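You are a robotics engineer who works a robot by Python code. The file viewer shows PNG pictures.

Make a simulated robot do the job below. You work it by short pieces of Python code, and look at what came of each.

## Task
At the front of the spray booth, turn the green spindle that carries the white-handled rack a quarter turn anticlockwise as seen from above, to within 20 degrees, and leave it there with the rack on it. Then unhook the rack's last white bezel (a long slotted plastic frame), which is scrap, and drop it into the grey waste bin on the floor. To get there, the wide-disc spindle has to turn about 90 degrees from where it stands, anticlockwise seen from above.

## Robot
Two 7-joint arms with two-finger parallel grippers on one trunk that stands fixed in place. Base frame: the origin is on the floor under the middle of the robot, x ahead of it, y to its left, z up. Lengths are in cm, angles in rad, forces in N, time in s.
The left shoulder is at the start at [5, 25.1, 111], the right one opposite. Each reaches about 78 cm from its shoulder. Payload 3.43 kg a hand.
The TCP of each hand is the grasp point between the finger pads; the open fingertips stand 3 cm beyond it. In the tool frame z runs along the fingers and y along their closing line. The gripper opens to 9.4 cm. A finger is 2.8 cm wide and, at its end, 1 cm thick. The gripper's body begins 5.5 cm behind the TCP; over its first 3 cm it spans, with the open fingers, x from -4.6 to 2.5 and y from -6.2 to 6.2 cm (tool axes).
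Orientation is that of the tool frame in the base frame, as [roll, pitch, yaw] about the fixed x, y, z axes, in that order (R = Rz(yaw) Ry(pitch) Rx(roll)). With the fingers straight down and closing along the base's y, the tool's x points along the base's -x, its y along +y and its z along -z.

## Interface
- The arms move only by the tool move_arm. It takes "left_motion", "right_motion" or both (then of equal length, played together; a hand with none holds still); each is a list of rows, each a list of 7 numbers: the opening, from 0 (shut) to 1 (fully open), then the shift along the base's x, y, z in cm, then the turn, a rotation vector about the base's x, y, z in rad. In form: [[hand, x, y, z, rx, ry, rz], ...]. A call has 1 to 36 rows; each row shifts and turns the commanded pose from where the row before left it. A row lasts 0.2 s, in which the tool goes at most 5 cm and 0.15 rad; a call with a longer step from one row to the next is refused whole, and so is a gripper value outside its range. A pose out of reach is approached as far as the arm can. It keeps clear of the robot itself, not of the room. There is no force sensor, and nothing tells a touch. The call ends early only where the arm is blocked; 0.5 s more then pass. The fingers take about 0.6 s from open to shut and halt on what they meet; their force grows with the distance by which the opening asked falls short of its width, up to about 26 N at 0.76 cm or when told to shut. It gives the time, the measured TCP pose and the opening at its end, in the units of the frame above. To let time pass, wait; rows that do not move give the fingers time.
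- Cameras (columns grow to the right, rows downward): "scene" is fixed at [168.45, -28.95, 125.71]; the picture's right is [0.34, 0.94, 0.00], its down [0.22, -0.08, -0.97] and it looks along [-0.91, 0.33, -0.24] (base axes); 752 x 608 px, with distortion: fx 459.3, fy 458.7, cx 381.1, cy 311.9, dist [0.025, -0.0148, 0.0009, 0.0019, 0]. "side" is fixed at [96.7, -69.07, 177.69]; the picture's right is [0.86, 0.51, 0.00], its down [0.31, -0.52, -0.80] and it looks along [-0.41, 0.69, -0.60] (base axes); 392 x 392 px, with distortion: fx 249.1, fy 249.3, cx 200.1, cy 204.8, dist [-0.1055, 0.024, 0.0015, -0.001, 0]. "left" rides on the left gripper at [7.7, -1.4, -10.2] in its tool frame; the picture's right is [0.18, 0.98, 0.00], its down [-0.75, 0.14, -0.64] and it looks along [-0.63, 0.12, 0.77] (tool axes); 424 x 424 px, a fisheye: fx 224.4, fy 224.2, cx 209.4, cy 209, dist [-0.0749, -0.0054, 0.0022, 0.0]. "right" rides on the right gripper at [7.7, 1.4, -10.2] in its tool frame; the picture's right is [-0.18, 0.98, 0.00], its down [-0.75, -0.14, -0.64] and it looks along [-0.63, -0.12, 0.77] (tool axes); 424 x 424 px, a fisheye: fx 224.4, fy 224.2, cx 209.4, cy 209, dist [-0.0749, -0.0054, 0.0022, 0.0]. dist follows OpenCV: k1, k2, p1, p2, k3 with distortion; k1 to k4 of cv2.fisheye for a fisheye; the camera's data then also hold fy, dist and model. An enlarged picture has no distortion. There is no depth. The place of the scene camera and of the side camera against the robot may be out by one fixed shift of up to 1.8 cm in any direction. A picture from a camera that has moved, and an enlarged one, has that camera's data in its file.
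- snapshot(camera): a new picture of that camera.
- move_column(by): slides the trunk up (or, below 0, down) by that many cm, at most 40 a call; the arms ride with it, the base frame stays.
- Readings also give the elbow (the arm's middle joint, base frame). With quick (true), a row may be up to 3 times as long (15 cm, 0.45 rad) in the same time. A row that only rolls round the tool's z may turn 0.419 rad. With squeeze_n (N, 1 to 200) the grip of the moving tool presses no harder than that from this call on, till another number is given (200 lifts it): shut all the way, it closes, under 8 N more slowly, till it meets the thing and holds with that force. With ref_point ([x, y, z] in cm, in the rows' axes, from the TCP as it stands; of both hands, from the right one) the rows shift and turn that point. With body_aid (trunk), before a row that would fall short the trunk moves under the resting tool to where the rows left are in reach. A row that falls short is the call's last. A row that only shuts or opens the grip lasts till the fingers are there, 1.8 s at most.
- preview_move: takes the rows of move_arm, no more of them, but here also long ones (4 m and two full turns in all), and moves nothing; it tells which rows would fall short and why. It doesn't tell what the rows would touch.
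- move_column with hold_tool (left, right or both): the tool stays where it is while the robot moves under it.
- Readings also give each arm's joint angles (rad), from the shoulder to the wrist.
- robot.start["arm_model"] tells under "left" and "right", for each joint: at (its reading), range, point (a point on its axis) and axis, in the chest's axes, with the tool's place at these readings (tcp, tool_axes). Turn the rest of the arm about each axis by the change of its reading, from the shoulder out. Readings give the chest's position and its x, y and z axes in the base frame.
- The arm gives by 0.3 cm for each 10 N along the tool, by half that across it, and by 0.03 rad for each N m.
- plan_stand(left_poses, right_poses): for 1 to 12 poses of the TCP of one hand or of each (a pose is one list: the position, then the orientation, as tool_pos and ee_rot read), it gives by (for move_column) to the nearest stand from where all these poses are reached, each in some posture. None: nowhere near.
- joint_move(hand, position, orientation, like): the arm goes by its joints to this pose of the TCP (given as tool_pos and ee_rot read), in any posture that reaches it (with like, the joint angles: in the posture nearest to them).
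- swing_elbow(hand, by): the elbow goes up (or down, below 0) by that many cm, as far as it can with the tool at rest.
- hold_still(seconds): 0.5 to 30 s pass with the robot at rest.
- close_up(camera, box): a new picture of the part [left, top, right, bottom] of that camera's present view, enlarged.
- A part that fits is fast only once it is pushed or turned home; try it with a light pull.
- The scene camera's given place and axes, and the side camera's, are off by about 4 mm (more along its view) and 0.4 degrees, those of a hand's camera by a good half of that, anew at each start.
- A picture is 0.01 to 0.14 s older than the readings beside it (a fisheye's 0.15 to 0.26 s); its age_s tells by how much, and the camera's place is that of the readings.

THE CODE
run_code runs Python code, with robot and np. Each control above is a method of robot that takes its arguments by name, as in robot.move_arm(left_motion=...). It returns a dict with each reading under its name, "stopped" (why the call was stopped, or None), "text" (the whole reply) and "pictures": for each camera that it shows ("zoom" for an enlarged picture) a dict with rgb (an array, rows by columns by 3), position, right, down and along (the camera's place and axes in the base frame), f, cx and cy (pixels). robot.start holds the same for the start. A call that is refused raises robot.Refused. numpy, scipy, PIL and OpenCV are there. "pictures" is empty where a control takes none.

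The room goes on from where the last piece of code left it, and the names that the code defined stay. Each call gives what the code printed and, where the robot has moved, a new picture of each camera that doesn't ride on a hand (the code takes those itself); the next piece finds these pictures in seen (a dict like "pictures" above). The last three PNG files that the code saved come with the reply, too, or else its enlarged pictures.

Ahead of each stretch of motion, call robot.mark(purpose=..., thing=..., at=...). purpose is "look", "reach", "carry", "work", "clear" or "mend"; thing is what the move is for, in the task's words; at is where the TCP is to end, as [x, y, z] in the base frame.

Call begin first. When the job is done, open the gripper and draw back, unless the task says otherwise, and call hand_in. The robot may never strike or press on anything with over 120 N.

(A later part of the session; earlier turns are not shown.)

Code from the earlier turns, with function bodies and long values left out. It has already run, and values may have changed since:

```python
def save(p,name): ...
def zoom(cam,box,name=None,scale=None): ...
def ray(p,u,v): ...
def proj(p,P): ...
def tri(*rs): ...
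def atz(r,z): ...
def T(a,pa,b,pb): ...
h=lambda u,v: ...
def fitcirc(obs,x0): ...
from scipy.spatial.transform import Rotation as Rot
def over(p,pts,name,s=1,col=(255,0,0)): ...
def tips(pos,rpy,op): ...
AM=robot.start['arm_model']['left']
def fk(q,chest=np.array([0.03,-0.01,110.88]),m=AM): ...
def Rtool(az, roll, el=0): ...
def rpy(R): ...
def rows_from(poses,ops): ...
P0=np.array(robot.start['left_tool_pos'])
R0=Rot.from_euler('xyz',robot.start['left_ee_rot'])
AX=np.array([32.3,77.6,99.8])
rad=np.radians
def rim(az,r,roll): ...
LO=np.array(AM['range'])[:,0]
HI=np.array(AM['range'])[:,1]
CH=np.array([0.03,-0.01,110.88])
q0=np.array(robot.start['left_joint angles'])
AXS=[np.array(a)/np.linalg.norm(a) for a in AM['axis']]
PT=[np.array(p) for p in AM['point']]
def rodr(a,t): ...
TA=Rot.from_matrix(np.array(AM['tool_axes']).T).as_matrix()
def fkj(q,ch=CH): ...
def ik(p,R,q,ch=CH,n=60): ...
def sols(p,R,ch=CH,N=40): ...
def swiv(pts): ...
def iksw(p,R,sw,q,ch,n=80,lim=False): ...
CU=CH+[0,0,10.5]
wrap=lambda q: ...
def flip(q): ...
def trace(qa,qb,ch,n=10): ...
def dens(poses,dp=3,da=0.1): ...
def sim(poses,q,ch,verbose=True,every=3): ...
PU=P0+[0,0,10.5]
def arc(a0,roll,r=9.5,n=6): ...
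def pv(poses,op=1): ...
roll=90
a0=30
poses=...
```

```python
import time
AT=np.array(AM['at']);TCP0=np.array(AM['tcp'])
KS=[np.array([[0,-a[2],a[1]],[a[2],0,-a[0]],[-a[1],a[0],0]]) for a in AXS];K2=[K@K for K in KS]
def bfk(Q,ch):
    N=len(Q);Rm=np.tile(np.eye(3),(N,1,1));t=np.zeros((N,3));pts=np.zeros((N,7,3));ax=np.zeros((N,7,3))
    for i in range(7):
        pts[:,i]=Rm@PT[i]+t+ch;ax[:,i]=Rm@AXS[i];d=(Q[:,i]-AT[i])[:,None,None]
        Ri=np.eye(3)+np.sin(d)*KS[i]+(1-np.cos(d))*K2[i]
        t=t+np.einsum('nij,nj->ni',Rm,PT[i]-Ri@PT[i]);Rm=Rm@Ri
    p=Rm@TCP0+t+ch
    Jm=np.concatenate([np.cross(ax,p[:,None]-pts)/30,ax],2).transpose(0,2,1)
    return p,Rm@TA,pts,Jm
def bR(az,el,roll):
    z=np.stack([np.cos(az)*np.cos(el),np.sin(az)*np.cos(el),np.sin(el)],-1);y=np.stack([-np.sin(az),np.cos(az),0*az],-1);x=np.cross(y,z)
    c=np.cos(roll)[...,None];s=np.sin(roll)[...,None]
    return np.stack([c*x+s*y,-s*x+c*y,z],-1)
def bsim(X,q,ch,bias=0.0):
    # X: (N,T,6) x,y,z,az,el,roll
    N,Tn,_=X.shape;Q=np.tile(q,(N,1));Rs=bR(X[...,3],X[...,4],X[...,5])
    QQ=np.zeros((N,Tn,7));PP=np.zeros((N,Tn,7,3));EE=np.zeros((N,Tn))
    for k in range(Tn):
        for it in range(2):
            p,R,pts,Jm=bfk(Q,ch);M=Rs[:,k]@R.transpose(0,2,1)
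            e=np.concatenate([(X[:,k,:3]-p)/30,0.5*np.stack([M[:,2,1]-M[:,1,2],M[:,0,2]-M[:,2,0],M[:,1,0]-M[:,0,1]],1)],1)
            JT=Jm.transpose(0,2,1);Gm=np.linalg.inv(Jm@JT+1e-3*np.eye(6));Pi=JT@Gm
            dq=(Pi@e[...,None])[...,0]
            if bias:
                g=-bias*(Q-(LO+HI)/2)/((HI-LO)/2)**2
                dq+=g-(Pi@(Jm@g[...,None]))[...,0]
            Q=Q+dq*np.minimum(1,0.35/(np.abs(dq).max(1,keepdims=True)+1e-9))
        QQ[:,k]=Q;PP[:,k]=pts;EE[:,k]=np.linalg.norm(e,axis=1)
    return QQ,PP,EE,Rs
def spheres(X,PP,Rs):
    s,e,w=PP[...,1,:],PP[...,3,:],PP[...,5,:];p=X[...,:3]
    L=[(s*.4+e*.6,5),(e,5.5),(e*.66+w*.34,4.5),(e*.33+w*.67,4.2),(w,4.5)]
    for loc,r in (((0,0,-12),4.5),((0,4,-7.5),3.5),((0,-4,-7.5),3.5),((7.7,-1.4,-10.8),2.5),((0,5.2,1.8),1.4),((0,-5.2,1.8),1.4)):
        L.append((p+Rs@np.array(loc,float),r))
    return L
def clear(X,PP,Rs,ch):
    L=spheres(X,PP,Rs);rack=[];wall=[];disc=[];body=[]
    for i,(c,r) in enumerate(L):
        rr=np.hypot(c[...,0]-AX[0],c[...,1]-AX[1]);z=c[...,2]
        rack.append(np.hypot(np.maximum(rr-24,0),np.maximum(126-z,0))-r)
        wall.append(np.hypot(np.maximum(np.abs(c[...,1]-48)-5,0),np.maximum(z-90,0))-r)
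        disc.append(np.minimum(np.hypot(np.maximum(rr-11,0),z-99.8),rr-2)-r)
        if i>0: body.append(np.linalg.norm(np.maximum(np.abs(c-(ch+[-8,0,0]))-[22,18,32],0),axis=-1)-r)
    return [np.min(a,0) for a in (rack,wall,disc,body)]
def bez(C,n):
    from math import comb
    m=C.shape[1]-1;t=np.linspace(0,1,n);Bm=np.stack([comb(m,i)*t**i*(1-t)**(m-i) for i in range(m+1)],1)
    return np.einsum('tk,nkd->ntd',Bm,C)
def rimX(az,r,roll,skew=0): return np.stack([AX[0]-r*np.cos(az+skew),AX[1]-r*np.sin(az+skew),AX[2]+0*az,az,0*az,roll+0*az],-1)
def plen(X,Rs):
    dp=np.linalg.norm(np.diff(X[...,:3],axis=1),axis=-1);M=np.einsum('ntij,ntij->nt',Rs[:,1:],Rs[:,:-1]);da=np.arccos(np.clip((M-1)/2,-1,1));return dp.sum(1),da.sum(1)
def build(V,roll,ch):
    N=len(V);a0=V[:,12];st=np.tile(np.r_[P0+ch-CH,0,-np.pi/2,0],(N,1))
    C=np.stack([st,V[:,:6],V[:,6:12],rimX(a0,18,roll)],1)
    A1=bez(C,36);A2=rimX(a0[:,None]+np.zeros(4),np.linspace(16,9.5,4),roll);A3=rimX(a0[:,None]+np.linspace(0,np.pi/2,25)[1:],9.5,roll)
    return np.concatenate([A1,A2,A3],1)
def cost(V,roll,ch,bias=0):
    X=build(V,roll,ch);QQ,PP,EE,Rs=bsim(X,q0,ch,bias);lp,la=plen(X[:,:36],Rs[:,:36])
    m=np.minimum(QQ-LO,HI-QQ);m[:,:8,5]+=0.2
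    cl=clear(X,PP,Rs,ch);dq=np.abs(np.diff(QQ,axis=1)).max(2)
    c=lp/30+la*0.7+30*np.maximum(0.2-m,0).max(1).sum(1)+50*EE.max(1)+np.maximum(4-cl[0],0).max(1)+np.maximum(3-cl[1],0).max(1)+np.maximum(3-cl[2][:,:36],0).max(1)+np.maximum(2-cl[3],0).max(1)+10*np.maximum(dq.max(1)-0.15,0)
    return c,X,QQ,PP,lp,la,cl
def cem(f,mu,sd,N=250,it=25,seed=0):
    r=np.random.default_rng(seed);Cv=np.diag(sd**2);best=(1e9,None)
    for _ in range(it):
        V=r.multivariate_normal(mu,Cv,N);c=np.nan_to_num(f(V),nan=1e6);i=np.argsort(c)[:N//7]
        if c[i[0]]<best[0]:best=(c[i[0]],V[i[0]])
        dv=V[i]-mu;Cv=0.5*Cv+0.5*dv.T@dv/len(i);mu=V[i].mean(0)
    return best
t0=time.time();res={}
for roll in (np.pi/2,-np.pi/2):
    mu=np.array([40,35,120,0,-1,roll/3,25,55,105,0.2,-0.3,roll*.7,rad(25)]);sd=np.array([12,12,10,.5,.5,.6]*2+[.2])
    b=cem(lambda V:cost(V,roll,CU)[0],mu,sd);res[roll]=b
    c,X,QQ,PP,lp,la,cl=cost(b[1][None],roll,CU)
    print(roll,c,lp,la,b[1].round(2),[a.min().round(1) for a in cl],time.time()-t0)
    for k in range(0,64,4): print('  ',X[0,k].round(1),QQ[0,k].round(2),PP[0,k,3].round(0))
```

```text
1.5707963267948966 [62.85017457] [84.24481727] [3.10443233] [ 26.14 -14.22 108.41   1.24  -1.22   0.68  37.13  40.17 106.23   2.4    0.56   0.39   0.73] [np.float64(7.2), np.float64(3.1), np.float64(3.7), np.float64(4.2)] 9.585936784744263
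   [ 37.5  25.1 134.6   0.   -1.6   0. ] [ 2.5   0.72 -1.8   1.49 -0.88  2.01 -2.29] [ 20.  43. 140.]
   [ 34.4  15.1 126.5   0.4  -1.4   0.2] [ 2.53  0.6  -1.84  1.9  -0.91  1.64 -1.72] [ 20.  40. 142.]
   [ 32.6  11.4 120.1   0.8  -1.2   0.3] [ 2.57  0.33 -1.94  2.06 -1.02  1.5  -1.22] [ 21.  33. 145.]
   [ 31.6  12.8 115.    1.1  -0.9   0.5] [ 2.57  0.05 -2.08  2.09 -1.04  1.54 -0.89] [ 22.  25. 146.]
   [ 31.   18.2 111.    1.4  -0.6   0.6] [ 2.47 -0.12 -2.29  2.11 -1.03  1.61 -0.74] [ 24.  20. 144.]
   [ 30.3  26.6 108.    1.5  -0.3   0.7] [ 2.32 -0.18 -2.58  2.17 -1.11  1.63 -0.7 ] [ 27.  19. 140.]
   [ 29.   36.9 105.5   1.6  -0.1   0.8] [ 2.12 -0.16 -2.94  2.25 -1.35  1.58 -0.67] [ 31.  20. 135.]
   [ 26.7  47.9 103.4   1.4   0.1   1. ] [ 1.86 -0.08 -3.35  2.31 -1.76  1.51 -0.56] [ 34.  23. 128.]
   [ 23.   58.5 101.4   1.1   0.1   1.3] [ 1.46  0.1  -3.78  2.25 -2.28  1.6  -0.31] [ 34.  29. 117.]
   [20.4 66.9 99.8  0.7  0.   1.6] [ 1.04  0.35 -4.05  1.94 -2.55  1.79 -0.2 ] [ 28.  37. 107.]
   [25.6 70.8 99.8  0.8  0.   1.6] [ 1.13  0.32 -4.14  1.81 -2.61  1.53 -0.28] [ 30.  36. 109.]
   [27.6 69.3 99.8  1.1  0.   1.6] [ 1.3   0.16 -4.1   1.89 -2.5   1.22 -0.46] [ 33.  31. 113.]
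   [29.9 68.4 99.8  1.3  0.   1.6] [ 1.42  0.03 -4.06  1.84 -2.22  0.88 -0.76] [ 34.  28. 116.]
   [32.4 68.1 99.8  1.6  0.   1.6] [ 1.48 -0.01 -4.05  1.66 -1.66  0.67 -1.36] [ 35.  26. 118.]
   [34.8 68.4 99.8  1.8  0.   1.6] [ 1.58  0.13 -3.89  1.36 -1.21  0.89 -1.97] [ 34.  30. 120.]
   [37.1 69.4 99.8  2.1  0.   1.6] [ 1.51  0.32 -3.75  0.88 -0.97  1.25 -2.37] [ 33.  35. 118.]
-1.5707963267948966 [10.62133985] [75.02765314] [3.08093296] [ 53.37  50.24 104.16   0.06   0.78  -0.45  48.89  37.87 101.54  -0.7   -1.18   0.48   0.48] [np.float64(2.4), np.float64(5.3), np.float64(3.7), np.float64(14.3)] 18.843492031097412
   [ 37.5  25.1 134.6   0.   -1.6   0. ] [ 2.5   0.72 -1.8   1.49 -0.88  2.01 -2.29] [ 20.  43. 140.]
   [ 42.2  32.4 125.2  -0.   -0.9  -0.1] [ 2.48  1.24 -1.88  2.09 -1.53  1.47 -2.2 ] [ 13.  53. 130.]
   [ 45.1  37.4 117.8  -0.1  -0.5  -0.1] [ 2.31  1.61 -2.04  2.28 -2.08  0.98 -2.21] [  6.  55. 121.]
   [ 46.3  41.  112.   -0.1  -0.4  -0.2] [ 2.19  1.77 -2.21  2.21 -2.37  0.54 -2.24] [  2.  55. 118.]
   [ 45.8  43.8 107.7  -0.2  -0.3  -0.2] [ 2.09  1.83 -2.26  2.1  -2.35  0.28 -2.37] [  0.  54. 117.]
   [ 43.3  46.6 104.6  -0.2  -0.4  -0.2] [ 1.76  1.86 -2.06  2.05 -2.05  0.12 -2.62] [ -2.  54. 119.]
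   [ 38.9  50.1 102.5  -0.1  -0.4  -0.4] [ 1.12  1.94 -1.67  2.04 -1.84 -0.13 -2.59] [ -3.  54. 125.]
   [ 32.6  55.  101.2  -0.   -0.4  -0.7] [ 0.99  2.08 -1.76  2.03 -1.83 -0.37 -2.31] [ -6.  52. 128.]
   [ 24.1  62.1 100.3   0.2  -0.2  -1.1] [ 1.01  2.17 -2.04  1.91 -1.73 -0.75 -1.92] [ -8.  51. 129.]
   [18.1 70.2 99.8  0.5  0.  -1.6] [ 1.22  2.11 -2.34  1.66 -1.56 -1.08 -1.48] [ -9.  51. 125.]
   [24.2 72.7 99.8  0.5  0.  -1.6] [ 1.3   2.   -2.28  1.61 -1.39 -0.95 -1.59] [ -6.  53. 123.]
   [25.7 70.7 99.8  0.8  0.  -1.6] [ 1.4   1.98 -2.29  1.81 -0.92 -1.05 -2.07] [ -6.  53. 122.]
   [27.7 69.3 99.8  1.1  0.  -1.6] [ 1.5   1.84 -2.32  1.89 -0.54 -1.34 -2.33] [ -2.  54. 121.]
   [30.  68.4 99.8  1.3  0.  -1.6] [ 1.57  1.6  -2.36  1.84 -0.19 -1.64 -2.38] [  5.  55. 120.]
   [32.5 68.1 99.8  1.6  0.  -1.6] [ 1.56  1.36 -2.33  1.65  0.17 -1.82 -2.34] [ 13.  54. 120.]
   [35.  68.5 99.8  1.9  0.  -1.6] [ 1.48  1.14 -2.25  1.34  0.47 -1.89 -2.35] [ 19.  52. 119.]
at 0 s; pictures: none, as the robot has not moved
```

```python
def bsim(X,q,ch,bias=0.0):
    N,Tn,_=X.shape;Q=np.tile(np.clip(q,LO,HI),(N,1));Rs=bR(X[...,3],X[...,4],X[...,5])
    QQ=np.zeros((N,Tn,7));PP=np.zeros((N,Tn,7,3));EE=np.zeros((N,Tn))
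    for k in range(Tn):
        for it in range(2):
            p,R,pts,Jm=bfk(Q,ch);M=Rs[:,k]@R.transpose(0,2,1)
            e=np.concatenate([(X[:,k,:3]-p)/30,0.5*np.stack([M[:,2,1]-M[:,1,2],M[:,0,2]-M[:,2,0],M[:,1,0]-M[:,0,1]],1)],1)
            free=np.ones((N,7))
            for _ in range(2):
                Jf=Jm*free[:,None,:];JT=Jf.transpose(0,2,1);Pi=JT@np.linalg.inv(Jf@JT+1e-3*np.eye(6))
                dq=(Pi@e[...,None])[...,0]
                if bias:
                    g=-bias*free*(Q-(LO+HI)/2)/((HI-LO)/2)**2
                    dq+=g-(Pi@(Jf@g[...,None]))[...,0]
                hit=((Q>=HI-1e-6)&(dq>0))|((Q<=LO+1e-6)&(dq<0))
                if not hit.any():break
                free=free*~hit
            Q=np.clip(Q+dq*np.minimum(1,0.35/(np.abs(dq).max(1,keepdims=True)+1e-9)),LO,HI)
        QQ[:,k]=Q;PP[:,k]=pts;EE[:,k]=np.linalg.norm(e,axis=1)
    return QQ,PP,EE,Rs
def cost(V,roll,ch,bias=0):
    X=build(V,roll,ch);QQ,PP,EE,Rs=bsim(X,q0,ch,bias);lp,la=plen(X[:,:36],Rs[:,:36])
    m=np.minimum(QQ-LO,HI-QQ);m[:,:8,5]+=0.2
    cl=clear(X,PP,Rs,ch);dq=np.abs(np.diff(QQ,axis=1)).max(2)
    c=lp/30+la*0.7+10*np.maximum(0.15-m,0).max(1).sum(1)+50*EE.max(1)+np.maximum(6-cl[0],0).max(1)+np.maximum(4-cl[1],0).max(1)+np.maximum(3-cl[2][:,:36],0).max(1)+np.maximum(2-cl[3],0).max(1)+10*np.maximum(dq.max(1)-0.15,0)
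    return c,X,QQ,PP,lp,la,cl
def preview_X(X,step=2,op=1):
    idx=list(range(0,len(X),step))
    if idx[-1]!=len(X)-1: idx.append(len(X)-1)
    return pv([(X[i,:3],Rot.from_matrix(bR(X[i,3],X[i,4],X[i,5]))) for i in idx],op)
t0=time.time();res={}
for ch in (CH,CU):
 for roll in (-np.pi/2,np.pi/2):
    mu=np.array([53,45,108,0,0.4,roll/3,45,42,102,-.4,-.8,roll/3,rad(22)]);sd=np.array([8,8,8,.4,.4,.5]*2+[.15])
    b=cem(lambda V:cost(V,roll,ch)[0],mu,sd,N=200,it=22);res[(ch[2],roll)]=b
    c,X,QQ,PP,lp,la,cl=cost(b[1][None],roll,ch)
    print(ch[2],roll,c,lp,la,b[1].round(2),[float(a.min().round(1)) for a in cl],time.time()-t0)
    for k in list(range(0,64,5))+[63]: print('  ',X[0,k].round(1),QQ[0,k].round(2),PP[0,k,3].round(0))
    print(preview_X(X[0]))
```

```text
110.88 -1.5707963267948966 [8.41582853] [71.60549669] [2.79188066] [ 50.39  49.09 125.05   0.09   1.16  -1.65  40.06  45.34  92.77  -0.2   -0.53   0.25   0.05] [4.1, 4.5, 3.3, 13.8] 12.123830080032349
   [ 37.5  25.1 124.1   0.   -1.6   0. ] [ 2.51  0.72 -1.81  1.49 -0.88  2.01 -2.3 ] [ 19.  43. 130.]
   [ 41.6  33.9 122.7   0.   -0.7  -0.5] [ 2.66  1.27 -1.87  2.09 -1.6   1.44 -1.8 ] [ 10.  53. 120.]
   [ 43.1  40.3 118.5   0.   -0.2  -0.7] [ 2.55  1.76 -2.    2.33 -2.2   0.93 -1.65] [  4.  55. 107.]
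   [ 41.9  45.6 112.7  -0.    0.   -0.7] [ 2.43  2.08 -2.1   2.3  -2.33  0.49 -1.84] [ -3.  52. 100.]
   [ 38.3  50.8 106.7  -0.    0.   -0.7] [ 1.8   2.16 -1.86  2.19 -1.97 -0.03 -2.2 ] [ -9.  51. 106.]
   [ 32.4  57.  101.7  -0.1  -0.1  -0.8] [ 1.19  2.23 -1.72  2.01 -2.18 -0.52 -1.84] [-11.  50. 117.]
   [24.4 65.3 99.  -0.  -0.1 -1. ] [ 1.    2.24 -1.83  1.69 -2.27 -0.91 -1.43] [-10.  50. 120.]
   [14.3 76.8 99.8  0.   0.  -1.6] [ 1.07  2.07 -2.16  1.04 -2.13 -1.43 -0.66] [ -7.  52. 116.]
   [22.9 76.5 99.8  0.1  0.  -1.6] [ 1.01  2.03 -1.93  1.2  -2.1  -1.13 -0.74] [ -5.  53. 117.]
   [23.7 73.6 99.8  0.4  0.  -1.6] [ 1.19  2.24 -1.89  1.69 -1.72 -0.66 -1.29] [-11.  50. 117.]
   [25.5 71.  99.8  0.8  0.  -1.6] [ 1.29  2.24 -1.88  1.99 -0.81 -0.73 -2.24] [-11.  50. 115.]
   [27.9 69.2 99.8  1.1  0.  -1.6] [ 1.27  2.03 -1.8   2.1  -0.34 -1.24 -2.61] [ -6.  53. 114.]
   [30.9 68.2 99.8  1.4  0.  -1.6] [ 1.34  1.74 -1.76  1.99 -0.09 -1.69 -2.74] [  2.  55. 111.]
   [32.7 68.1 99.8  1.6  0.  -1.6] [ 1.37  1.56 -1.74  1.83  0.02 -1.88 -2.76] [  7.  55. 110.]
every row is in reach
110.88 1.5707963267948966 [43.26747074] [69.49485607] [2.4276456] [ 27.61  41.96 136.85   0.65  -0.16   0.44  58.72  37.21 104.57  -0.36  -0.43   0.82   0.18] [4.6, 5.2, 3.4, 11.6] 25.01747965812683
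   [ 37.5  25.1 124.1   0.   -1.6   0. ] [ 2.51  0.72 -1.81  1.49 -0.88  2.01 -2.3 ] [ 19.  43. 130.]
   [ 35.5  31.2 127.    0.2  -1.1   0.2] [ 2.71  0.99 -1.76  1.81 -1.21  1.89 -2.34] [ 13.  49. 127.]
   [ 36.4  35.7 125.7   0.2  -0.7   0.4] [ 2.74  1.23 -1.76  2.07 -1.53  1.75 -2.54] [ 10.  52. 122.]
   [ 38.2  39.9 121.4   0.2  -0.5   0.6] [ 2.68  1.53 -1.82  2.27 -1.82  1.52 -2.86] [  7.  55. 113.]
   [ 39.   44.7 115.4   0.1  -0.4   0.8] [ 0.92  2.17 -0.69  2.34 -1.94  0.52 -3.  ] [ -7.  50. 121.]
   [ 36.7  51.3 108.9   0.   -0.3   1. ] [ 1.06  2.26 -1.21  2.24 -2.49  0.04 -3.  ] [-10.  49. 120.]
   [ 29.2  60.8 103.3   0.   -0.1   1.3] [ 1.25  2.35 -1.56  1.96 -2.86 -0.38 -3.  ] [-14.  47. 117.]
   [14.6 74.4 99.8  0.2  0.   1.6] [ 1.32  2.34 -1.72  1.27 -2.86 -0.95 -3.  ] [-14.  47. 116.]
   [23.1 75.3 99.8  0.2  0.   1.6] [ 1.65  2.23 -1.75  1.32 -2.86 -0.7  -3.  ] [-10.  51. 115.]
   [24.3 72.5 99.8  0.6  0.   1.6] [ 1.18  2.35 -1.5   1.86 -2.86  0.07 -3.  ] [-13.  48. 118.]
   [26.4 70.2 99.8  0.9  0.   1.6] [ 1.54  2.27 -1.65  2.06 -2.86  0.59 -3.  ] [-12.  48. 105.]
   [29.1 68.7 99.8  1.2  0.   1.6] [ 1.54  2.05 -1.63  2.12 -2.86  1.09 -2.86] [ -8.  52. 106.]
   [32.1 68.1 99.8  1.6  0.   1.6] [-0.45  1.97 -0.27  1.89 -2.76  1.75 -2.33] [ 11.  53. 120.]
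   [34.  68.3 99.8  1.8  0.   1.6] [-0.79  1.99  0.13  1.68 -2.6   1.86 -2.39] [ 15.  52. 118.]
left hand would fall short: row 9, 15, 16, 17, 18, 19, 20, 21, 22, 23, 24, 25, 26, 27, 28, 29, 30, 31, 32 (row 9: joint 7 at its end (1 is at the shoulder); short by 1.8 cm and 0.07 rad; another posture of the arm reaches the last pose; with body_aid the robot looks for a place from which the rows are in reach)
121.38 -1.5707963267948966 [9.31808286] [72.92197747] [3.07618994] [ 53.11  52.66 117.31   0.08   1.27  -0.55  36.85  43.21  96.4   -0.39  -1.36   0.16   0.36] [2.9, 5.3, 3.7, 14.2] 35.855992794036865
   [ 37.5  25.1 134.6   0.   -1.6   0. ] [ 2.51  0.72 -1.81  1.49 -0.88  2.01 -2.3 ] [ 19.  43. 140.]
   [ 42.3  34.9 127.1   0.   -0.7  -0.2] [ 2.54  1.4  -1.9   2.21 -1.73  1.35 -2.14] [ 10.  54. 127.]
   [ 43.7  41.4 119.5  -0.   -0.3  -0.3] [ 2.36  1.87 -2.11  2.34 -2.33  0.75 -2.15] [  1.  54. 115.]
   [ 42.1  46.  112.6  -0.1  -0.2  -0.3] [ 2.2   2.08 -2.2   2.24 -2.33  0.36 -2.34] [ -5.  52. 113.]
   [ 38.   50.  106.6  -0.1  -0.3  -0.4] [ 1.69  2.1  -1.98  2.14 -1.99  0.07 -2.55] [ -8.  52. 119.]
   [ 31.9  54.7 102.2  -0.   -0.4  -0.6] [ 1.06  2.13 -1.77  2.06 -1.98 -0.29 -2.24] [ -8.  51. 128.]
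   [24.2 61.3 99.7  0.1 -0.4 -1. ] [ 0.94  2.18 -1.95  1.89 -1.96 -0.64 -1.86] [ -8.  51. 130.]
   [15.4 71.3 99.8  0.4  0.  -1.6] [ 1.21  2.09 -2.41  1.5  -1.74 -1.2  -1.26] [ -8.  52. 125.]
   [23.6 73.7 99.8  0.4  0.  -1.6] [ 1.27  1.97 -2.3   1.47 -1.59 -1.   -1.36] [ -5.  53. 123.]
   [25.4 71.1 99.8  0.8  0.  -1.6] [ 1.41  2.01 -2.3   1.78 -1.02 -0.99 -2.  ] [ -6.  53. 122.]
   [27.8 69.2 99.8  1.1  0.  -1.6] [ 1.54  1.84 -2.35  1.89 -0.54 -1.34 -2.35] [ -2.  54. 120.]
   [30.7 68.2 99.8  1.4  0.  -1.6] [ 1.62  1.53 -2.41  1.8  -0.09 -1.71 -2.37] [  8.  55. 120.]
   [33.8 68.2 99.8  1.7  0.  -1.6] [ 1.55  1.23 -2.33  1.5   0.35 -1.86 -2.33] [ 16.  53. 120.]
   [35.6 68.7 99.8  1.9  0.  -1.6] [ 1.48  1.07 -2.26  1.23  0.56 -1.88 -2.36] [ 20.  51. 119.]
every row is in reach
121.38 1.5707963267948966 [61.0995399] [69.45196574] [2.26174163] [ 39.22  50.68 113.96   0.19  -0.09   0.73  41.33  42.15 104.28  -0.18  -1.14   0.34   0.22] [0.2, 5.8, 3.7, 14.3] 44.65550994873047
   [ 37.5  25.1 134.6   0.   -1.6   0. ] [ 2.51  0.72 -1.81  1.49 -0.88  2.01 -2.3 ] [ 19.  43. 140.]
   [ 38.2  34.2 126.4   0.1  -1.1   0.3] [ 2.53  1.25 -1.83  2.06 -1.38  1.69 -2.56] [ 12.  53. 130.]
   [ 38.4  40.4 119.5   0.1  -0.8   0.4] [ 2.46  1.68 -1.91  2.3  -1.75  1.45 -2.88] [  5.  55. 120.]
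   [ 37.6  45.  113.7   0.   -0.7   0.5] [ 0.91  2.07 -0.93  2.33 -1.83  0.62 -3.  ] [ -4.  52. 130.]
   [ 35.4  49.4 108.9   0.   -0.6   0.7] [ 0.76  2.2  -1.16  2.27 -2.12  0.19 -3.  ] [ -5.  50. 134.]
   [ 31.2  54.7 105.    0.   -0.6   0.8] [ 0.97  2.23 -1.55  2.15 -2.53 -0.06 -3.  ] [ -9.  50. 131.]
   [ 24.5  62.4 102.1   0.1  -0.4   1.1] [ 1.23  2.3  -1.83  1.86 -2.86 -0.39 -3.  ] [-13.  48. 127.]
   [14.7 73.7 99.8  0.2  0.   1.6] [ 1.49  2.21 -1.99  1.11 -2.86 -0.96 -3.  ] [-12.  50. 123.]
   [23.2 74.9 99.8  0.3  0.   1.6] [ 1.67  1.93 -2.14  0.84 -2.86 -0.93 -3.  ] [ -2.  54. 118.]
   [24.5 72.1 99.8  0.6  0.   1.6] [ 1.26  2.2  -1.71  1.76 -2.86  0.13 -3.  ] [-10.  50. 125.]
   [26.7 69.9 99.8  0.9  0.   1.6] [ 1.96  2.24 -2.08  1.94 -2.86  0.63 -3.  ] [-10.  51. 120.]
   [29.5 68.5 99.8  1.3  0.   1.6] [ 2.53  2.32 -2.31  1.97 -2.86  1.09 -3.  ] [ -7.  50. 110.]
   [32.5 68.1 99.8  1.6  0.   1.6] [-0.97  1.77  0.22  1.82 -2.86  1.62 -2.22] [  9.  55. 124.]
   [34.4 68.3 99.8  1.8  0.   1.6] [-1.15  2.07  0.25  1.49 -2.46  1.84 -2.09] [ 25.  46. 128.]
left hand would fall short: row 15, 16, 17, 18, 19, 20, 21, 22, 23, 24, 25, 26, 27, 28, 29, 30, 31, 32 (row 15: joint 5, 7 at its end (1 is at the shoulder); short by 4.2 cm and 0.14 rad; another posture of the arm reaches the last pose; with body_aid the robot looks for a place from which the rows are in reach)
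at 0 s; pictures: scene, side
```

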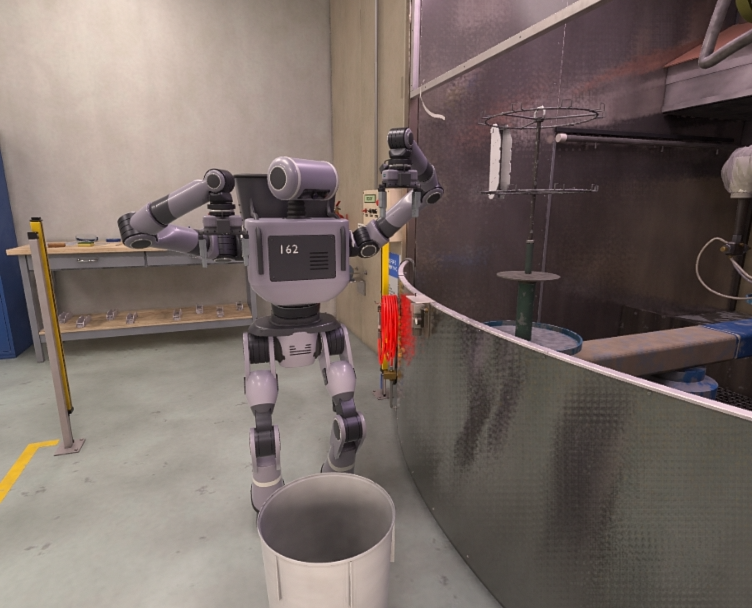

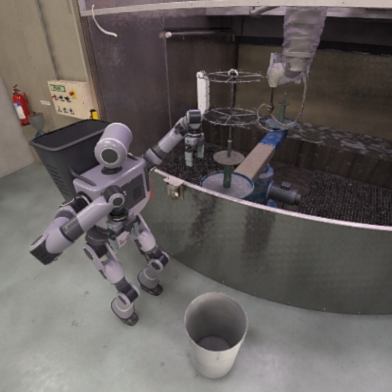

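```python
def build2(V,aend,roll):
    N=len(V);a=np.full(N,aend);el=V[:,12];zg=139.0
    A0=rimX(a[:,None]+np.zeros(4),np.linspace(9.5,15.5,4),roll)
    def bz(y,z): return np.stack([32.8+0*el,y+0*el,z+0*el,np.pi/2+0*el,el,0*el],-1)
    C=np.stack([A0[:,-1],V[:,:6],V[:,6:12],bz(47,zg)],1)
    A1=bez(C,32)[:,1:];A2=np.stack([bz(y,z) for y,z in [(50,zg),(53,zg),(56.5,zg),(56.5,zg+3),(53,zg+3),(50,zg+3),(47,zg+3)]],1)
    return np.concatenate([A0,A1,A2],1)
def cost2(V,aend,roll,q,ch):
    X=build2(V,aend,roll);QQ,PP,EE,Rs=bsim(X,q,ch);lp,la=plen(X[:,3:35],Rs[:,3:35])
    m=np.minimum(QQ-LO,HI-QQ)
    cl=clear(X,PP,Rs,ch);dq=np.abs(np.diff(QQ,axis=1)).max(2)
    c=lp/30+la*0.7+3*np.maximum(0.15-m,0).max(1).sum(1)+50*EE.max(1)+np.maximum(3-cl[0][:,:35],0).max(1)+np.maximum(7-cl[1],0).max(1)+np.maximum(1-cl[2][:,4:],0).max(1)+np.maximum(2-cl[3],0).max(1)+10*np.maximum(dq.max(1)-0.15,0)+10*np.maximum(np.abs(V[:,12])-0.35,0)
    return c,X,QQ,PP,lp,la,cl
for ch in (CH,CU):
    b=res[(ch[2],-np.pi/2)];c,X1,QQ1,PP1,lp,la,cl=cost(b[1][None],-np.pi/2,ch);aend=X1[0,-1,3];qe=QQ1[0,-1]
    mu=np.array([36,52,105,1.2,0,-1,35,45,125,1.3,0.1,-.4,0.1]);sd=np.array([6,6,6,.3,.3,.4]*2+[.1])
    b2=cem(lambda V:cost2(V,aend,-np.pi/2,qe,ch)[0],mu,sd,N=200,it=20);res[(ch[2],'2')]=b2
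    c,X,QQ,PP,lp,la,cl=cost2(b2[1][None],aend,-np.pi/2,qe,ch)
    print(ch[2],c,lp,la,b2[1].round(2),[float(a.min().round(1)) for a in cl])
    for k in list(range(0,42,3))+[41]: print('  ',X[0,k].round(1),QQ[0,k].round(2),PP[0,k,3].round(0))
    print(preview_X(np.concatenate([X1[0],X[0]]),3))
```

```text
110.88 [73.2569153] [47.33627418] [1.78338008] [ 42.04  63.81  99.17   1.46  -0.41  -1.75  30.74  41.16 110.88   1.83  -0.25   0.2   -0.23] [-1.4, 2.5, 3.7, 2.0]
   [32.7 68.1 99.8  1.6  0.  -1.6] [ 1.37  1.56 -1.74  1.83  0.02 -1.88 -2.76] [  7.  55. 110.]
   [33.  62.1 99.8  1.6  0.  -1.6] [ 1.44  1.52 -1.81  1.96  0.03 -2.01 -2.75] [  8.  55. 110.]
   [ 35.1  62.  100.    1.6  -0.1  -1.6] [ 1.79  1.46 -2.11  1.94  0.18 -2.01 -2.74] [ 10.  54. 111.]
   [ 36.2  60.7 100.9   1.6  -0.2  -1.5] [ 2.07  1.39 -2.35  1.95  0.33 -2.01 -2.82] [ 11.  54. 113.]
   [ 36.6  58.7 102.5   1.6  -0.2  -1.3] [ 2.32  1.31 -2.57  1.97  0.51 -2.01 -2.94] [ 13.  53. 117.]
   [ 36.3  56.2 104.9   1.6  -0.3  -1.1] [ 2.31  1.14 -2.57  1.93  0.73 -2.01 -3.  ] [ 16.  52. 119.]
   [ 35.7  53.5 108.    1.6  -0.3  -0.8] [ 2.33  0.95 -2.57  1.94  1.   -2.01 -3.  ] [ 20.  48. 122.]
   [ 34.8  50.8 112.    1.7  -0.3  -0.6] [ 2.46  0.77 -2.57  2.1   1.33 -2.01 -3.  ] [ 22.  44. 127.]
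   [ 33.8  48.5 116.8   1.7  -0.3  -0.3] [ 2.69  0.6  -2.57  2.39  1.65 -2.01 -3.  ] [ 20.  37. 134.]
   [ 33.1  46.8 122.4   1.7  -0.3  -0.1] [ 2.79  0.46 -2.57  2.51  1.8  -2.01 -3.  ] [ 18.  33. 136.]
   [ 32.6  46.  128.9   1.6  -0.2  -0. ] [ 2.85  0.36 -2.57  2.51  1.87 -2.01 -3.  ] [ 17.  32. 138.]
   [ 32.6  46.5 136.3   1.6  -0.2   0. ] [ 2.92  0.3  -2.57  2.51  1.84 -2.01 -3.  ] [ 14.  31. 139.]
   [ 32.8  53.  139.    1.6  -0.2  -0. ] [ 2.97  0.29 -2.57  2.51  1.83 -2.01 -3.  ] [ 12.  34. 138.]
   [ 32.8  53.  142.    1.6  -0.2  -0. ] [ 2.97  0.28 -2.57  2.51  1.81 -2.01 -3.  ] [ 12.  33. 139.]
   [ 32.8  47.  142.    1.6  -0.2  -0. ] [ 2.97  0.27 -2.57  2.51  1.81 -2.01 -3.  ] [ 12.  30. 140.]
left hand would fall short: row 23, 24, 25, 26, 27, 28, 29, 30, 31, 32, 33, 34, 35 (row 23: joint 6, 7 at its end (1 is at the shoulder); short by 1.0 cm and 0.017 rad; another posture of the arm reaches the last pose; with body_aid the robot looks for a place from which the rows are in reach)
121.38 [62.05712956] [45.71321334] [1.68944197] [ 43.54  51.26 109.72   1.98   0.1   -1.05  37.35  47.78 112.27   1.5   -0.3   -0.38  -0.24] [-1.4, 3.1, 3.7, 4.1]
   [35.6 68.7 99.8  1.9  0.  -1.6] [ 1.48  1.07 -2.26  1.23  0.56 -1.88 -2.36] [ 20.  50. 119.]
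   [37.7 63.1 99.8  1.9  0.  -1.6] [ 1.51  0.97 -2.28  1.29  0.65 -2.01 -2.3 ] [ 23.  49. 118.]
   [ 39.1  59.9 102.5   1.9   0.   -1.4] [ 1.71  0.83 -2.57  1.35  0.9  -2.01 -2.37] [ 26.  46. 123.]
   [ 39.9  57.1 105.    1.9   0.   -1.3] [ 1.78  0.79 -2.57  1.37  0.93 -2.01 -2.56] [ 27.  45. 124.]
   [ 40.1  54.8 107.3   1.9  -0.   -1.1] [ 1.86  0.78 -2.57  1.45  0.95 -2.01 -2.74] [ 26.  45. 126.]
   [ 39.9  52.8 109.8   1.8  -0.1  -0.9] [ 1.97  0.8  -2.57  1.56  0.95 -2.01 -2.93] [ 26.  46. 128.]
   [ 39.3  51.1 112.6   1.8  -0.1  -0.8] [ 2.06  0.79 -2.57  1.69  1.01 -2.01 -3.  ] [ 25.  46. 130.]
   [ 38.4  49.8 115.8   1.7  -0.1  -0.6] [ 2.16  0.74 -2.57  1.85  1.15 -2.01 -3.  ] [ 25.  45. 132.]
   [ 37.3  48.8 119.6   1.6  -0.2  -0.4] [ 2.33  0.63 -2.57  2.04  1.38 -2.01 -3.  ] [ 24.  43. 136.]
   [ 36.   48.  124.2   1.6  -0.2  -0.3] [ 2.54  0.47 -2.57  2.28  1.63 -2.01 -3.  ] [ 21.  39. 142.]
   [ 34.6  47.4 129.8   1.6  -0.2  -0.2] [ 2.68  0.39 -2.57  2.47  1.75 -2.01 -3.  ] [ 18.  36. 146.]
   [ 33.2  47.1 136.5   1.6  -0.2  -0. ] [ 2.77  0.35 -2.57  2.51  1.8  -2.01 -3.  ] [ 16.  34. 148.]
   [ 32.8  53.  139.    1.6  -0.2  -0. ] [ 2.81  0.36 -2.57  2.51  1.8  -2.01 -3.  ] [ 14.  36. 147.]
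   [ 32.8  53.  142.    1.6  -0.2  -0. ] [ 2.86  0.38 -2.57  2.51  1.78 -2.01 -3.  ] [ 13.  34. 149.]
   [ 32.8  47.  142.    1.6  -0.2  -0. ] [ 2.88  0.35 -2.57  2.51  1.82 -2.01 -3.  ] [ 16.  32. 148.]
left hand would fall short: row 24, 25, 26, 27, 28, 29, 30, 31, 32, 33, 34, 35 (row 24: joint 3, 6 at its end (1 is at the shoulder); short by 2.6 cm and 0.105 rad; another posture of the arm reaches the last pose; with body_aid the robot looks for a place from which the rows are in reach)
at 0 s; pictures: scene, side
```

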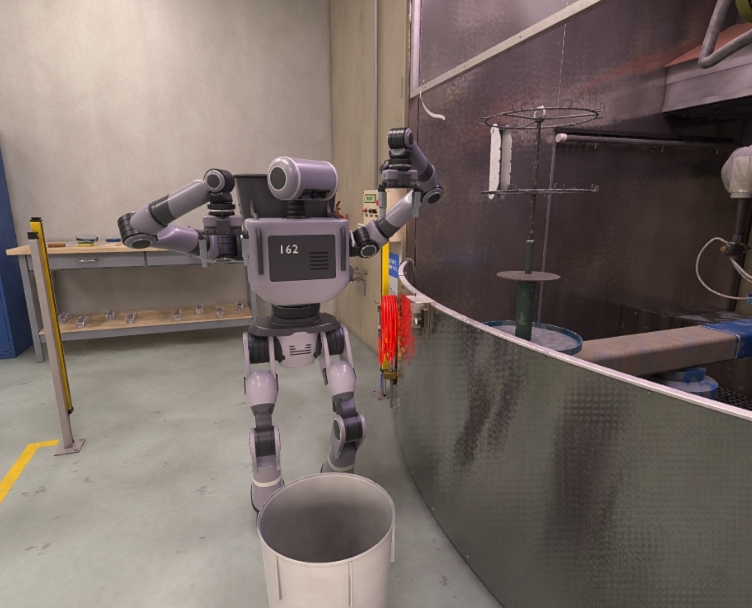

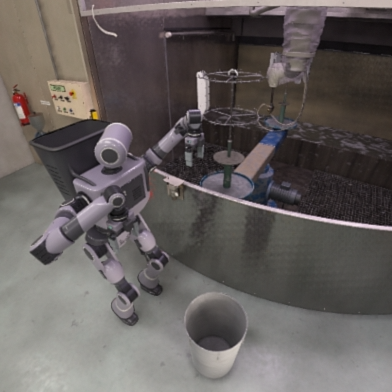

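```python
def jclear(qa,qb,ch,n=21,show=True):
    Q=qa+(qb-qa)*np.linspace(0,1,n)[:,None];p,R,pts,_=bfk(Q,ch)
    X=np.concatenate([p,0*p],1)[None];cl=clear(X,pts[None],R[None],ch)
    d=p[-1]-p[0];d/=np.linalg.norm(d);dev=np.linalg.norm(np.cross(p-p[0],d),axis=1)
    if show:
        for k in range(0,n,2): print('   ',p[k].round(0),R[k,:,2].round(2),'elb',pts[k,3].round(0),[float(c[0,k].round(0)) for c in cl])
    return [float(c.min().round(1)) for c in cl],dev.max().round(1),np.linalg.norm(np.diff(p,axis=0),axis=1).sum().round(0)
b=res[(CH[2],-np.pi/2)];c,X1,QQ1,PP1,lp,la,cl=cost(b[1][None],-np.pi/2,CH);qe=QQ1[0,-1];xe=X1[0,-1]
for end in ([30,59,101,rad(75),0,-np.pi/2],[32,55,103,rad(70),0,-np.pi/2],[36,52,104,rad(55),0,-np.pi/2]):
    Xr=bez(np.array([[xe,xe+[0,-6,0,-.1,0,0],end]]),12);QQ,PP,EE,Rs=bsim(Xr,qe,CH);qa=QQ[0,-1]
    print('retreat',end,qa.round(2),EE.max().round(3),PP[0,-1,3].round(0),clear(Xr,PP,Rs,CH)[2].min())
    for y,sw,el in ((44,0,0),(44,15,10),(40,0,0)):
        qb,e,pts=iksw(np.array([33,y,139.]),Rtool(np.pi/2,0,rad(el)),rad(sw),np.array([1.15,0.06,0.03,2.06,-1.5,-1.58,-0.07]),CH)
        print(y,sw,el,qb.round(2),jclear(qa,qb,CH,show=(y==44 and sw==0)))
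```

```text
retreat [30, 59, 101, np.float64(1.3089969389957472), 0, -1.5707963267948966] [ 1.33  1.74 -1.77  2.31 -0.15 -1.91 -2.78] 0.001 [  2.  55. 111.] 3.6861407017360146
    [ 30.  59. 101.] [ 0.26  0.97 -0.  ] elb [  2.  55. 111.] [15.0, 4.0, 6.0, 21.0]
    [ 38.  55. 108.] [0.42 0.89 0.18] elb [  7.  55. 110.] [12.0, 10.0, 11.0, 21.0]
    [ 42.  50. 116.] [0.48 0.8  0.36] elb [ 12.  54. 110.] [6.0, 14.0, 17.0, 21.0]
    [ 44.  45. 123.] [0.45 0.73 0.51] elb [ 17.  52. 109.] [5.0, 14.0, 15.0, 20.0]
    [ 43.  41. 130.] [0.37 0.71 0.61] elb [ 22.  50. 109.] [8.0, 13.0, 15.0, 20.0]
    [ 41.  38. 136.] [0.25 0.72 0.64] elb [ 25.  47. 109.] [10.0, 13.0, 17.0, 19.0]
    [ 38.  38. 140.] [0.14 0.78 0.6 ] elb [ 29.  43. 109.] [10.0, 13.0, 20.0, 17.0]
    [ 35.  39. 142.] [0.06 0.86 0.51] elb [ 31.  39. 109.] [10.0, 14.0, 24.0, 16.0]
    [ 33.  41. 143.] [0.01 0.93 0.36] elb [ 33.  34. 109.] [9.0, 16.0, 28.0, 15.0]
    [ 32.  43. 141.] [-0.01  0.98  0.18] elb [ 34.  30. 110.] [8.0, 18.0, 30.0, 15.0]
    [ 33.  44. 139.] [ 0.  1. -0.] elb [ 35.  25. 110.] [7.0, 22.0, 29.0, 16.0]
44 0 0 [ 1.48 -0.   -0.    1.79 -1.57 -1.57 -0.13] ([4.5, 3.5, 5.8, 14.7], np.float64(13.3), np.float64(63.0))
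44 15 10 [ 1.39  0.22 -0.16  1.9  -1.4  -1.61 -0.1 ] ([4.8, 3.5, 5.8, 15.5], np.float64(13.4), np.float64(58.0))
40 0 0 [ 1.48 -0.14 -0.01  1.78 -1.72 -1.55 -0.12] ([5.5, 3.5, 5.8, 14.0], np.float64(13.4), np.float64(64.0))
retreat [32, 55, 103, np.float64(1.2217304763960306), 0, -1.5707963267948966] [ 1.37  1.67 -1.73  2.4  -0.15 -1.97 -2.86] 0.001 [  4.  55. 111.] 3.5278365716215103
    [ 32.  55. 103.] [0.34 0.94 0.  ] elb [  4.  55. 111.] [14.0, 5.0, 9.0, 18.0]
    [ 38.  51. 110.] [0.47 0.86 0.19] elb [  9.  55. 110.] [10.0, 12.0, 16.0, 18.0]
    [ 42.  46. 118.] [0.51 0.78 0.37] elb [ 14.  54. 110.] [6.0, 14.0, 16.0, 18.0]
    [ 43.  42. 125.] [0.47 0.72 0.51] elb [ 18.  52. 109.] [7.0, 14.0, 15.0, 18.0]
    [ 42.  39. 132.] [0.38 0.7  0.6 ] elb [ 23.  49. 109.] [9.0, 14.0, 16.0, 18.0]
    [ 40.  37. 137.] [0.26 0.73 0.63] elb [ 26.  46. 109.] [11.0, 14.0, 18.0, 17.0]
    [ 37.  37. 140.] [0.15 0.79 0.59] elb [ 29.  42. 109.] [11.0, 14.0, 21.0, 16.0]
    [ 34.  39. 142.] [0.07 0.87 0.49] elb [ 32.  38. 109.] [11.0, 14.0, 24.0, 15.0]
    [ 32.  41. 143.] [0.02 0.94 0.34] elb [ 33.  34. 110.] [9.0, 16.0, 28.0, 14.0]
    [ 32.  43. 141.] [0.   0.99 0.17] elb [ 34.  30. 110.] [8.0, 18.0, 30.0, 14.0]
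    [ 33.  44. 139.] [ 0.  1. -0.] elb [ 35.  25. 110.] [7.0, 22.0, 29.0, 16.0]
44 0 0 [ 1.48 -0.   -0.    1.79 -1.57 -1.57 -0.13] ([5.8, 5.5, 8.7, 14.1], np.float64(12.1), np.float64(58.0))
44 15 10 [ 1.39  0.22 -0.16  1.9  -1.4  -1.61 -0.1 ] ([5.9, 5.5, 8.7, 15.1], np.float64(12.2), np.float64(54.0))
40 0 0 [ 1.48 -0.14 -0.01  1.78 -1.72 -1.55 -0.12] ([6.5, 5.5, 8.7, 13.4], np.float64(11.9), np.float64(59.0))
retreat [36, 52, 104, np.float64(0.9599310885968813), 0, -1.5707963267948966] [ 1.39  1.67 -1.71  2.43 -0.2  -1.74 -2.92] 0.004 [  4.  55. 111.] 3.496518713837301
    [ 36.  52. 104.] [0.57 0.82 0.  ] elb [  4.  55. 111.] [14.0, 6.0, 12.0, 17.0]
    [ 41.  48. 112.] [0.65 0.72 0.23] elb [  9.  55. 110.] [9.0, 13.0, 19.0, 17.0]
    [ 44.  43. 120.] [0.63 0.64 0.44] elb [ 14.  54. 110.] [8.0, 14.0, 16.0, 18.0]
    [ 44.  39. 127.] [0.54 0.59 0.6 ] elb [ 18.  52. 110.] [10.0, 14.0, 15.0, 17.0]
    [ 42.  37. 134.] [0.4  0.59 0.7 ] elb [ 22.  49. 109.] [11.0, 14.0, 16.0, 17.0]
    [ 39.  36. 139.] [0.26 0.65 0.72] elb [ 26.  46. 109.] [12.0, 14.0, 18.0, 16.0]
    [ 36.  36. 142.] [0.13 0.73 0.66] elb [ 29.  42. 109.] [12.0, 14.0, 21.0, 15.0]
    [ 33.  38. 144.] [0.05 0.84 0.55] elb [ 32.  38. 109.] [11.0, 14.0, 24.0, 14.0]
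    [ 32.  40. 143.] [0.   0.92 0.38] elb [ 33.  34. 110.] [9.0, 16.0, 28.0, 14.0]
    [ 32.  43. 142.] [-0.01  0.98  0.19] elb [ 34.  30. 110.] [8.0, 18.0, 30.0, 14.0]
    [ 33.  44. 139.] [ 0.  1. -0.] elb [ 35.  25. 110.] [7.0, 22.0, 29.0, 16.0]
44 0 0 [ 1.48 -0.   -0.    1.79 -1.57 -1.57 -0.13] ([6.7, 6.5, 12.2, 13.8], np.float64(12.3), np.float64(59.0))
44 15 10 [ 1.39  0.22 -0.16  1.9  -1.4  -1.61 -0.1 ] ([6.7, 6.5, 12.2, 14.9], np.float64(12.2), np.float64(53.0))
40 0 0 [ 1.48 -0.14 -0.01  1.78 -1.72 -1.55 -0.12] ([8.1, 6.5, 12.2, 13.2], np.float64(11.8), np.float64(59.0))
at 0 s; pictures: none, as the robot has not moved
```

```python
def cost(V,roll,ch,bias=0):
    X=build(V,roll,ch);QQ,PP,EE,Rs=bsim(X,q0,ch,bias);lp,la=plen(X[:,:36],Rs[:,:36])
    m=np.minimum(QQ-LO,HI-QQ);m[:,:8,5]+=0.2
    cl=clear(X,PP,Rs,ch);dq=np.abs(np.diff(QQ,axis=1)).max(2)
    c=lp/25+la*0.8+10*np.maximum(0.15-m,0).max(1).sum(1)+50*EE.max(1)+np.maximum(5-cl[0],0).max(1)+np.maximum(5.5-cl[1],0).max(1)+np.maximum(4-cl[2][:,:36],0).max(1)+10*np.maximum(dq.max(1)-0.15,0)+0.3*np.maximum(104-PP[:,:,3,2].min(1),0)
    return c,X,QQ,PP,lp,la,cl
mu=res[(CH[2],-np.pi/2)][1];sd=np.array([5,5,5,.25,.3,.4]*2+[.06])
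b=cem(lambda V:cost(V,-np.pi/2,CH)[0],mu,sd,N=300,it=40,seed=3);V1=b[1]
c,X1,QQ1,PP1,lp,la,cl=cost(V1[None],-np.pi/2,CH)
print(c,lp,la,V1.round(2),[float(a.min().round(1)) for a in cl])
for k in list(range(0,64,3)): print('  ',X1[0,k].round(2),QQ1[0,k].round(2),PP1[0,k,3].round(0),PP1[0,k,5].round(0),[float(a[0,k].round(0)) for a in cl])
print(preview_X(X1[0]))
```

```text
[8.55327348] [73.50424061] [2.71080105] [ 60.36  36.74 109.95  -0.29   1.12  -0.94  27.78  51.35  96.15  -0.25  -0.7   -0.2    0.02] [3.6, 5.3, 3.7, 14.3]
   [ 37.53  25.12 124.11   0.    -1.57   0.  ] [ 2.51  0.72 -1.81  1.49 -0.88  2.01 -2.3 ] [ 19.  43. 130.] [ 38.  25. 143.] [7.0, 28.0, 29.0, 14.0]
   [ 42.23  28.18 120.49  -0.07  -0.97  -0.21] [ 2.55  1.03 -1.84  1.92 -1.34  1.53 -2.13] [ 15.  50. 125.] [ 31.  29. 136.] [4.0, 24.0, 25.0, 15.0]
   [ 44.76  31.4  116.95  -0.12  -0.55  -0.36] [ 2.47  1.35 -1.91  2.22 -1.81  1.15 -1.95] [ 11.  54. 117.] [ 28.  33. 127.] [7.0, 20.0, 22.0, 16.0]
   [ 45.42  34.82 113.55  -0.16  -0.27  -0.46] [ 2.35  1.63 -2.    2.33 -2.19  0.79 -1.85] [  6.  55. 110.] [ 27.  38. 119.] [12.0, 15.0, 21.0, 19.0]
   [ 44.47  38.46 110.36  -0.19  -0.11  -0.53] [ 2.28  1.85 -2.11  2.33 -2.38  0.48 -1.85] [  1.  54. 106.] [ 26.  42. 112.] [14.0, 10.0, 22.0, 22.0]
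   [ 42.22  42.36 107.45  -0.2   -0.04  -0.58] [ 2.09  2.02 -2.05  2.28 -2.24  0.21 -2.06] [ -4.  53. 104.] [ 24.  46. 108.] [15.0, 9.0, 17.0, 24.0]
   [ 38.92  46.56 104.87  -0.2   -0.04  -0.63] [ 1.48  2.08 -1.71  2.21 -2.06 -0.18 -2.12] [ -8.  52. 112.] [ 20.  50. 106.] [17.0, 7.0, 12.0, 26.0]
   [ 34.88  51.07 102.7   -0.19  -0.08  -0.7 ] [ 1.17  2.19 -1.63  2.12 -2.21 -0.45 -1.87] [ -9.  50. 117.] [ 16.  55. 104.] [16.0, 6.0, 8.0, 27.0]
   [ 30.36  55.93 101.    -0.16  -0.13  -0.79] [ 1.01  2.26 -1.66  1.99 -2.3  -0.67 -1.68] [-10.  49. 120.] [ 12.  59. 104.] [16.0, 5.0, 5.0, 26.0]
   [25.65 61.18 99.83 -0.13 -0.17 -0.92] [ 0.92  2.29 -1.74  1.81 -2.34 -0.87 -1.48] [-10.  49. 122.] [  7.  64. 103.] [17.0, 6.0, 4.0, 25.0]
   [21.03 66.84 99.25 -0.08 -0.17 -1.1 ] [ 0.89  2.25 -1.84  1.57 -2.32 -1.08 -1.24] [ -9.  49. 121.] [  2.  68. 102.] [17.0, 9.0, 4.0, 26.0]
   [16.79 72.95 99.34 -0.03 -0.1  -1.36] [ 0.94  2.14 -2.    1.25 -2.23 -1.31 -0.92] [ -7.  51. 119.] [ -2.  73. 101.] [18.0, 13.0, 4.0, 28.0]
   [16.3  77.32 99.8   0.02  0.   -1.57] [ 1.05  2.   -2.15  0.97 -2.11 -1.44 -0.63] [ -5.  53. 115.] [ -3.  77. 100.] [18.0, 17.0, 5.0, 29.0]
   [22.8  77.43 99.8   0.02  0.   -1.57] [ 0.99  1.94 -1.97  1.01 -2.13 -1.29 -0.64] [ -3.  54. 115.] [  4.  77. 100.] [16.0, 17.0, 4.0, 30.0]
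   [23.02 75.58 99.8   0.21  0.   -1.57] [ 1.02  2.11 -1.9   1.38 -2.01 -0.98 -0.88] [ -7.  52. 118.] [  4.  72. 100.] [17.0, 14.0, 4.0, 28.0]
   [23.59 73.81 99.8   0.41  0.   -1.57] [ 1.14  2.22 -1.89  1.65 -1.76 -0.72 -1.22] [-10.  50. 117.] [  6.  66. 100.] [19.0, 12.0, 4.0, 26.0]
   [24.49 72.19 99.8   0.61  0.   -1.57] [ 1.31  2.28 -1.9   1.87 -1.25 -0.57 -1.83] [-12.  49. 115.] [  9.  61. 100.] [19.0, 8.0, 4.0, 25.0]
   [25.7  70.77 99.8   0.8   0.   -1.57] [ 1.25  2.22 -1.86  2.01 -0.74 -0.8  -2.28] [-11.  50. 116.] [ 12.  57. 100.] [19.0, 6.0, 4.0, 27.0]
   [27.16 69.61 99.8   1.    0.   -1.57] [ 1.23  2.1  -1.8   2.09 -0.44 -1.09 -2.52] [ -8.  52. 115.] [ 17.  54. 100.] [19.0, 5.0, 4.0, 28.0]
   [28.82 68.76 99.8   1.2   0.   -1.57] [ 1.26  1.94 -1.77  2.09 -0.24 -1.39 -2.66] [ -4.  54. 113.] [ 22.  51. 100.] [17.0, 5.0, 4.0, 29.0]
   [30.61 68.25 99.8   1.39  0.   -1.57] [ 1.31  1.76 -1.74  2.01 -0.11 -1.66 -2.73] [  1.  55. 112.] [ 27.  49. 100.] [15.0, 5.0, 4.0, 29.0]
   [32.47 68.1  99.8   1.59  0.   -1.57] [ 1.34  1.58 -1.72  1.85  0.   -1.86 -2.76] [  7.  55. 110.] [ 33.  49. 100.] [13.0, 5.0, 4.0, 30.0]
every row is in reach
at 0 s; pictures: scene, side
```

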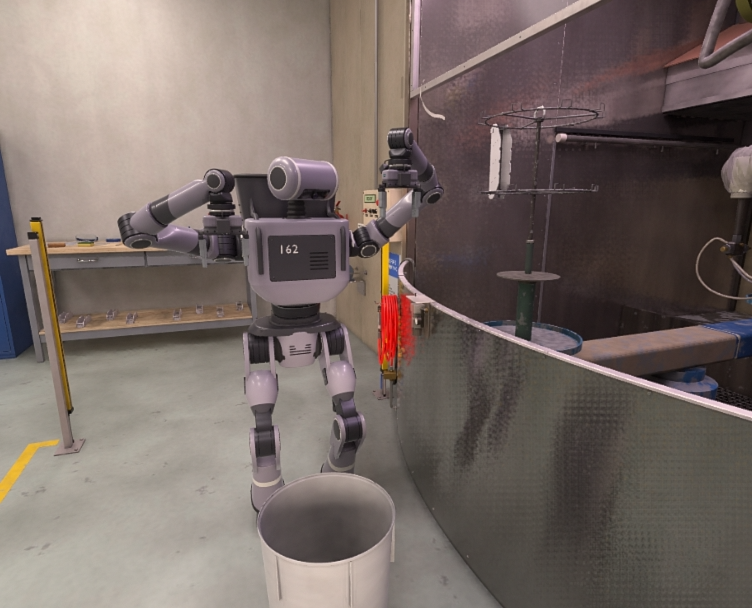

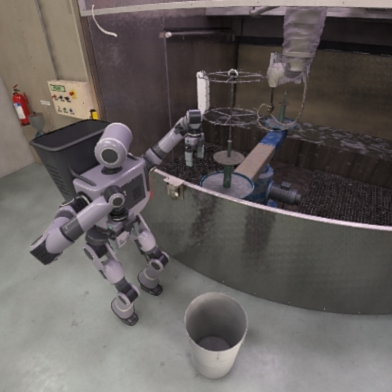

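```python
import re
def resample(X,n):
    Rs=Rot.from_matrix(bR(X[:,3],X[:,4],X[:,5]))
    dp=np.linalg.norm(np.diff(X[:,:3],axis=0),axis=1);da=(Rs[1:]*Rs[:-1].inv()).magnitude()
    s=np.r_[0,np.cumsum(np.hypot(dp/5,da/0.15))]
    w=np.minimum(1,np.minimum((np.arange(n)+.6)/3,(n-np.arange(n)-.4)/4));u=np.r_[0,np.cumsum(w)]/w.sum()*s[-1]
    return np.stack([np.interp(u,s,X[:,j]) for j in range(6)],1)
def toposes(X): return [(x[:3].copy(),Rot.from_matrix(bR(x[3],x[4],x[5]))) for x in X]
Cc=np.stack([np.r_[P0,0,-np.pi/2,0],V1[:6],V1[6:12],rimX(np.array(rad(2)),18,-np.pi/2)])[None]
XA=resample(bez(Cc,200)[0],30)
rows=np.array(rows_from(toposes(XA),[1]*30));print(np.linalg.norm(rows[:,1:4],axis=1).max(),np.linalg.norm(rows[:,4:],axis=1).max())
for k in (10,14,18,24):
  for d,nm in ((np.array([0,0,0,0,0,.12]),'roll'),(np.array([-1.5,0,0,.1,0,0]),'yaw'),(np.array([0,0,0,0,.15,0]),'el')):
    Xp=np.vstack([XA[:k+1:2],XA[k]+d*np.arange(1,21)[:,None]])
    t=preview_X(Xp,1);m=re.search(r'\(row (\d+): ([^;]*);',t)
    Xd=np.vstack([Xp[:1]]+[a+(b_-a)*np.linspace(0,1,5)[1:,None] for a,b_ in zip(Xp[:-1],Xp[1:])])
    QQ,PP,EE,Rs=bsim(Xd[None],q0,CH);lim=(np.minimum(QQ[0]-LO,HI-QQ[0])<1e-3);lim[:6]=False
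    i=np.argmax(lim.any(1));j=np.argmax(EE[0]>0.03)
    print(k,nm,m.groups() if m else t,'| model: limit at row',i/4,np.where(lim[i])[0]+1,'error at',j/4,np.where(lim[j])[0]+1)
```

```text
4.405252449248466 0.13113477420643346
10 roll ('15', 'joint 1, 7 at its end (1 is at the shoulder)') | model: limit at row 14.0 [7] error at 15.25 [1 7]
10 yaw ('11', 'joint 4 at its end (1 is at the shoulder)') | model: limit at row 10.5 [4] error at 18.5 [1 4 6]
10 el ('9', 'joint 5 at its end (1 is at the shoulder)') | model: limit at row 8.75 [5] error at 8.75 [5]
14 roll ('22', 'joint 5, 7 at its end (1 is at the shoulder)') | model: limit at row 19.0 [7] error at 21.75 [5 7]
14 yaw ('10', 'joint 4 at its end (1 is at the shoulder)') | model: limit at row 9.25 [4] error at 9.75 [4]
14 el ('10', 'joint 3, 5 at its end (1 is at the shoulder)') | model: limit at row 9.25 [3 5] error at 9.25 [3 5]
18 roll ('24', 'joint 5, 7 at its end (1 is at the shoulder)') | model: limit at row 22.0 [7] error at 23.5 [5 7]
18 yaw ('15', 'joint 4, 7 at its end (1 is at the shoulder)') | model: limit at row 12.5 [2] error at 12.5 [2]
18 el ('26', 'joint 5, 6 at its end (1 is at the shoulder)') | model: limit at row 16.25 [3] error at 25.75 [5 6]
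24 roll ('31', 'joint 5, 7 at its end (1 is at the shoulder)') | model: limit at row 30.0 [7] error at 30.5 [5 7]
24 yaw every row is in reach | model: limit at row 17.25 [2] error at 0.0 []
24 el ('24', 'joint 1, 3 at its end (1 is at the shoulder)') | model: limit at row 18.0 [3] error at 18.0 [3]
at 0 s; pictures: scene, side
```

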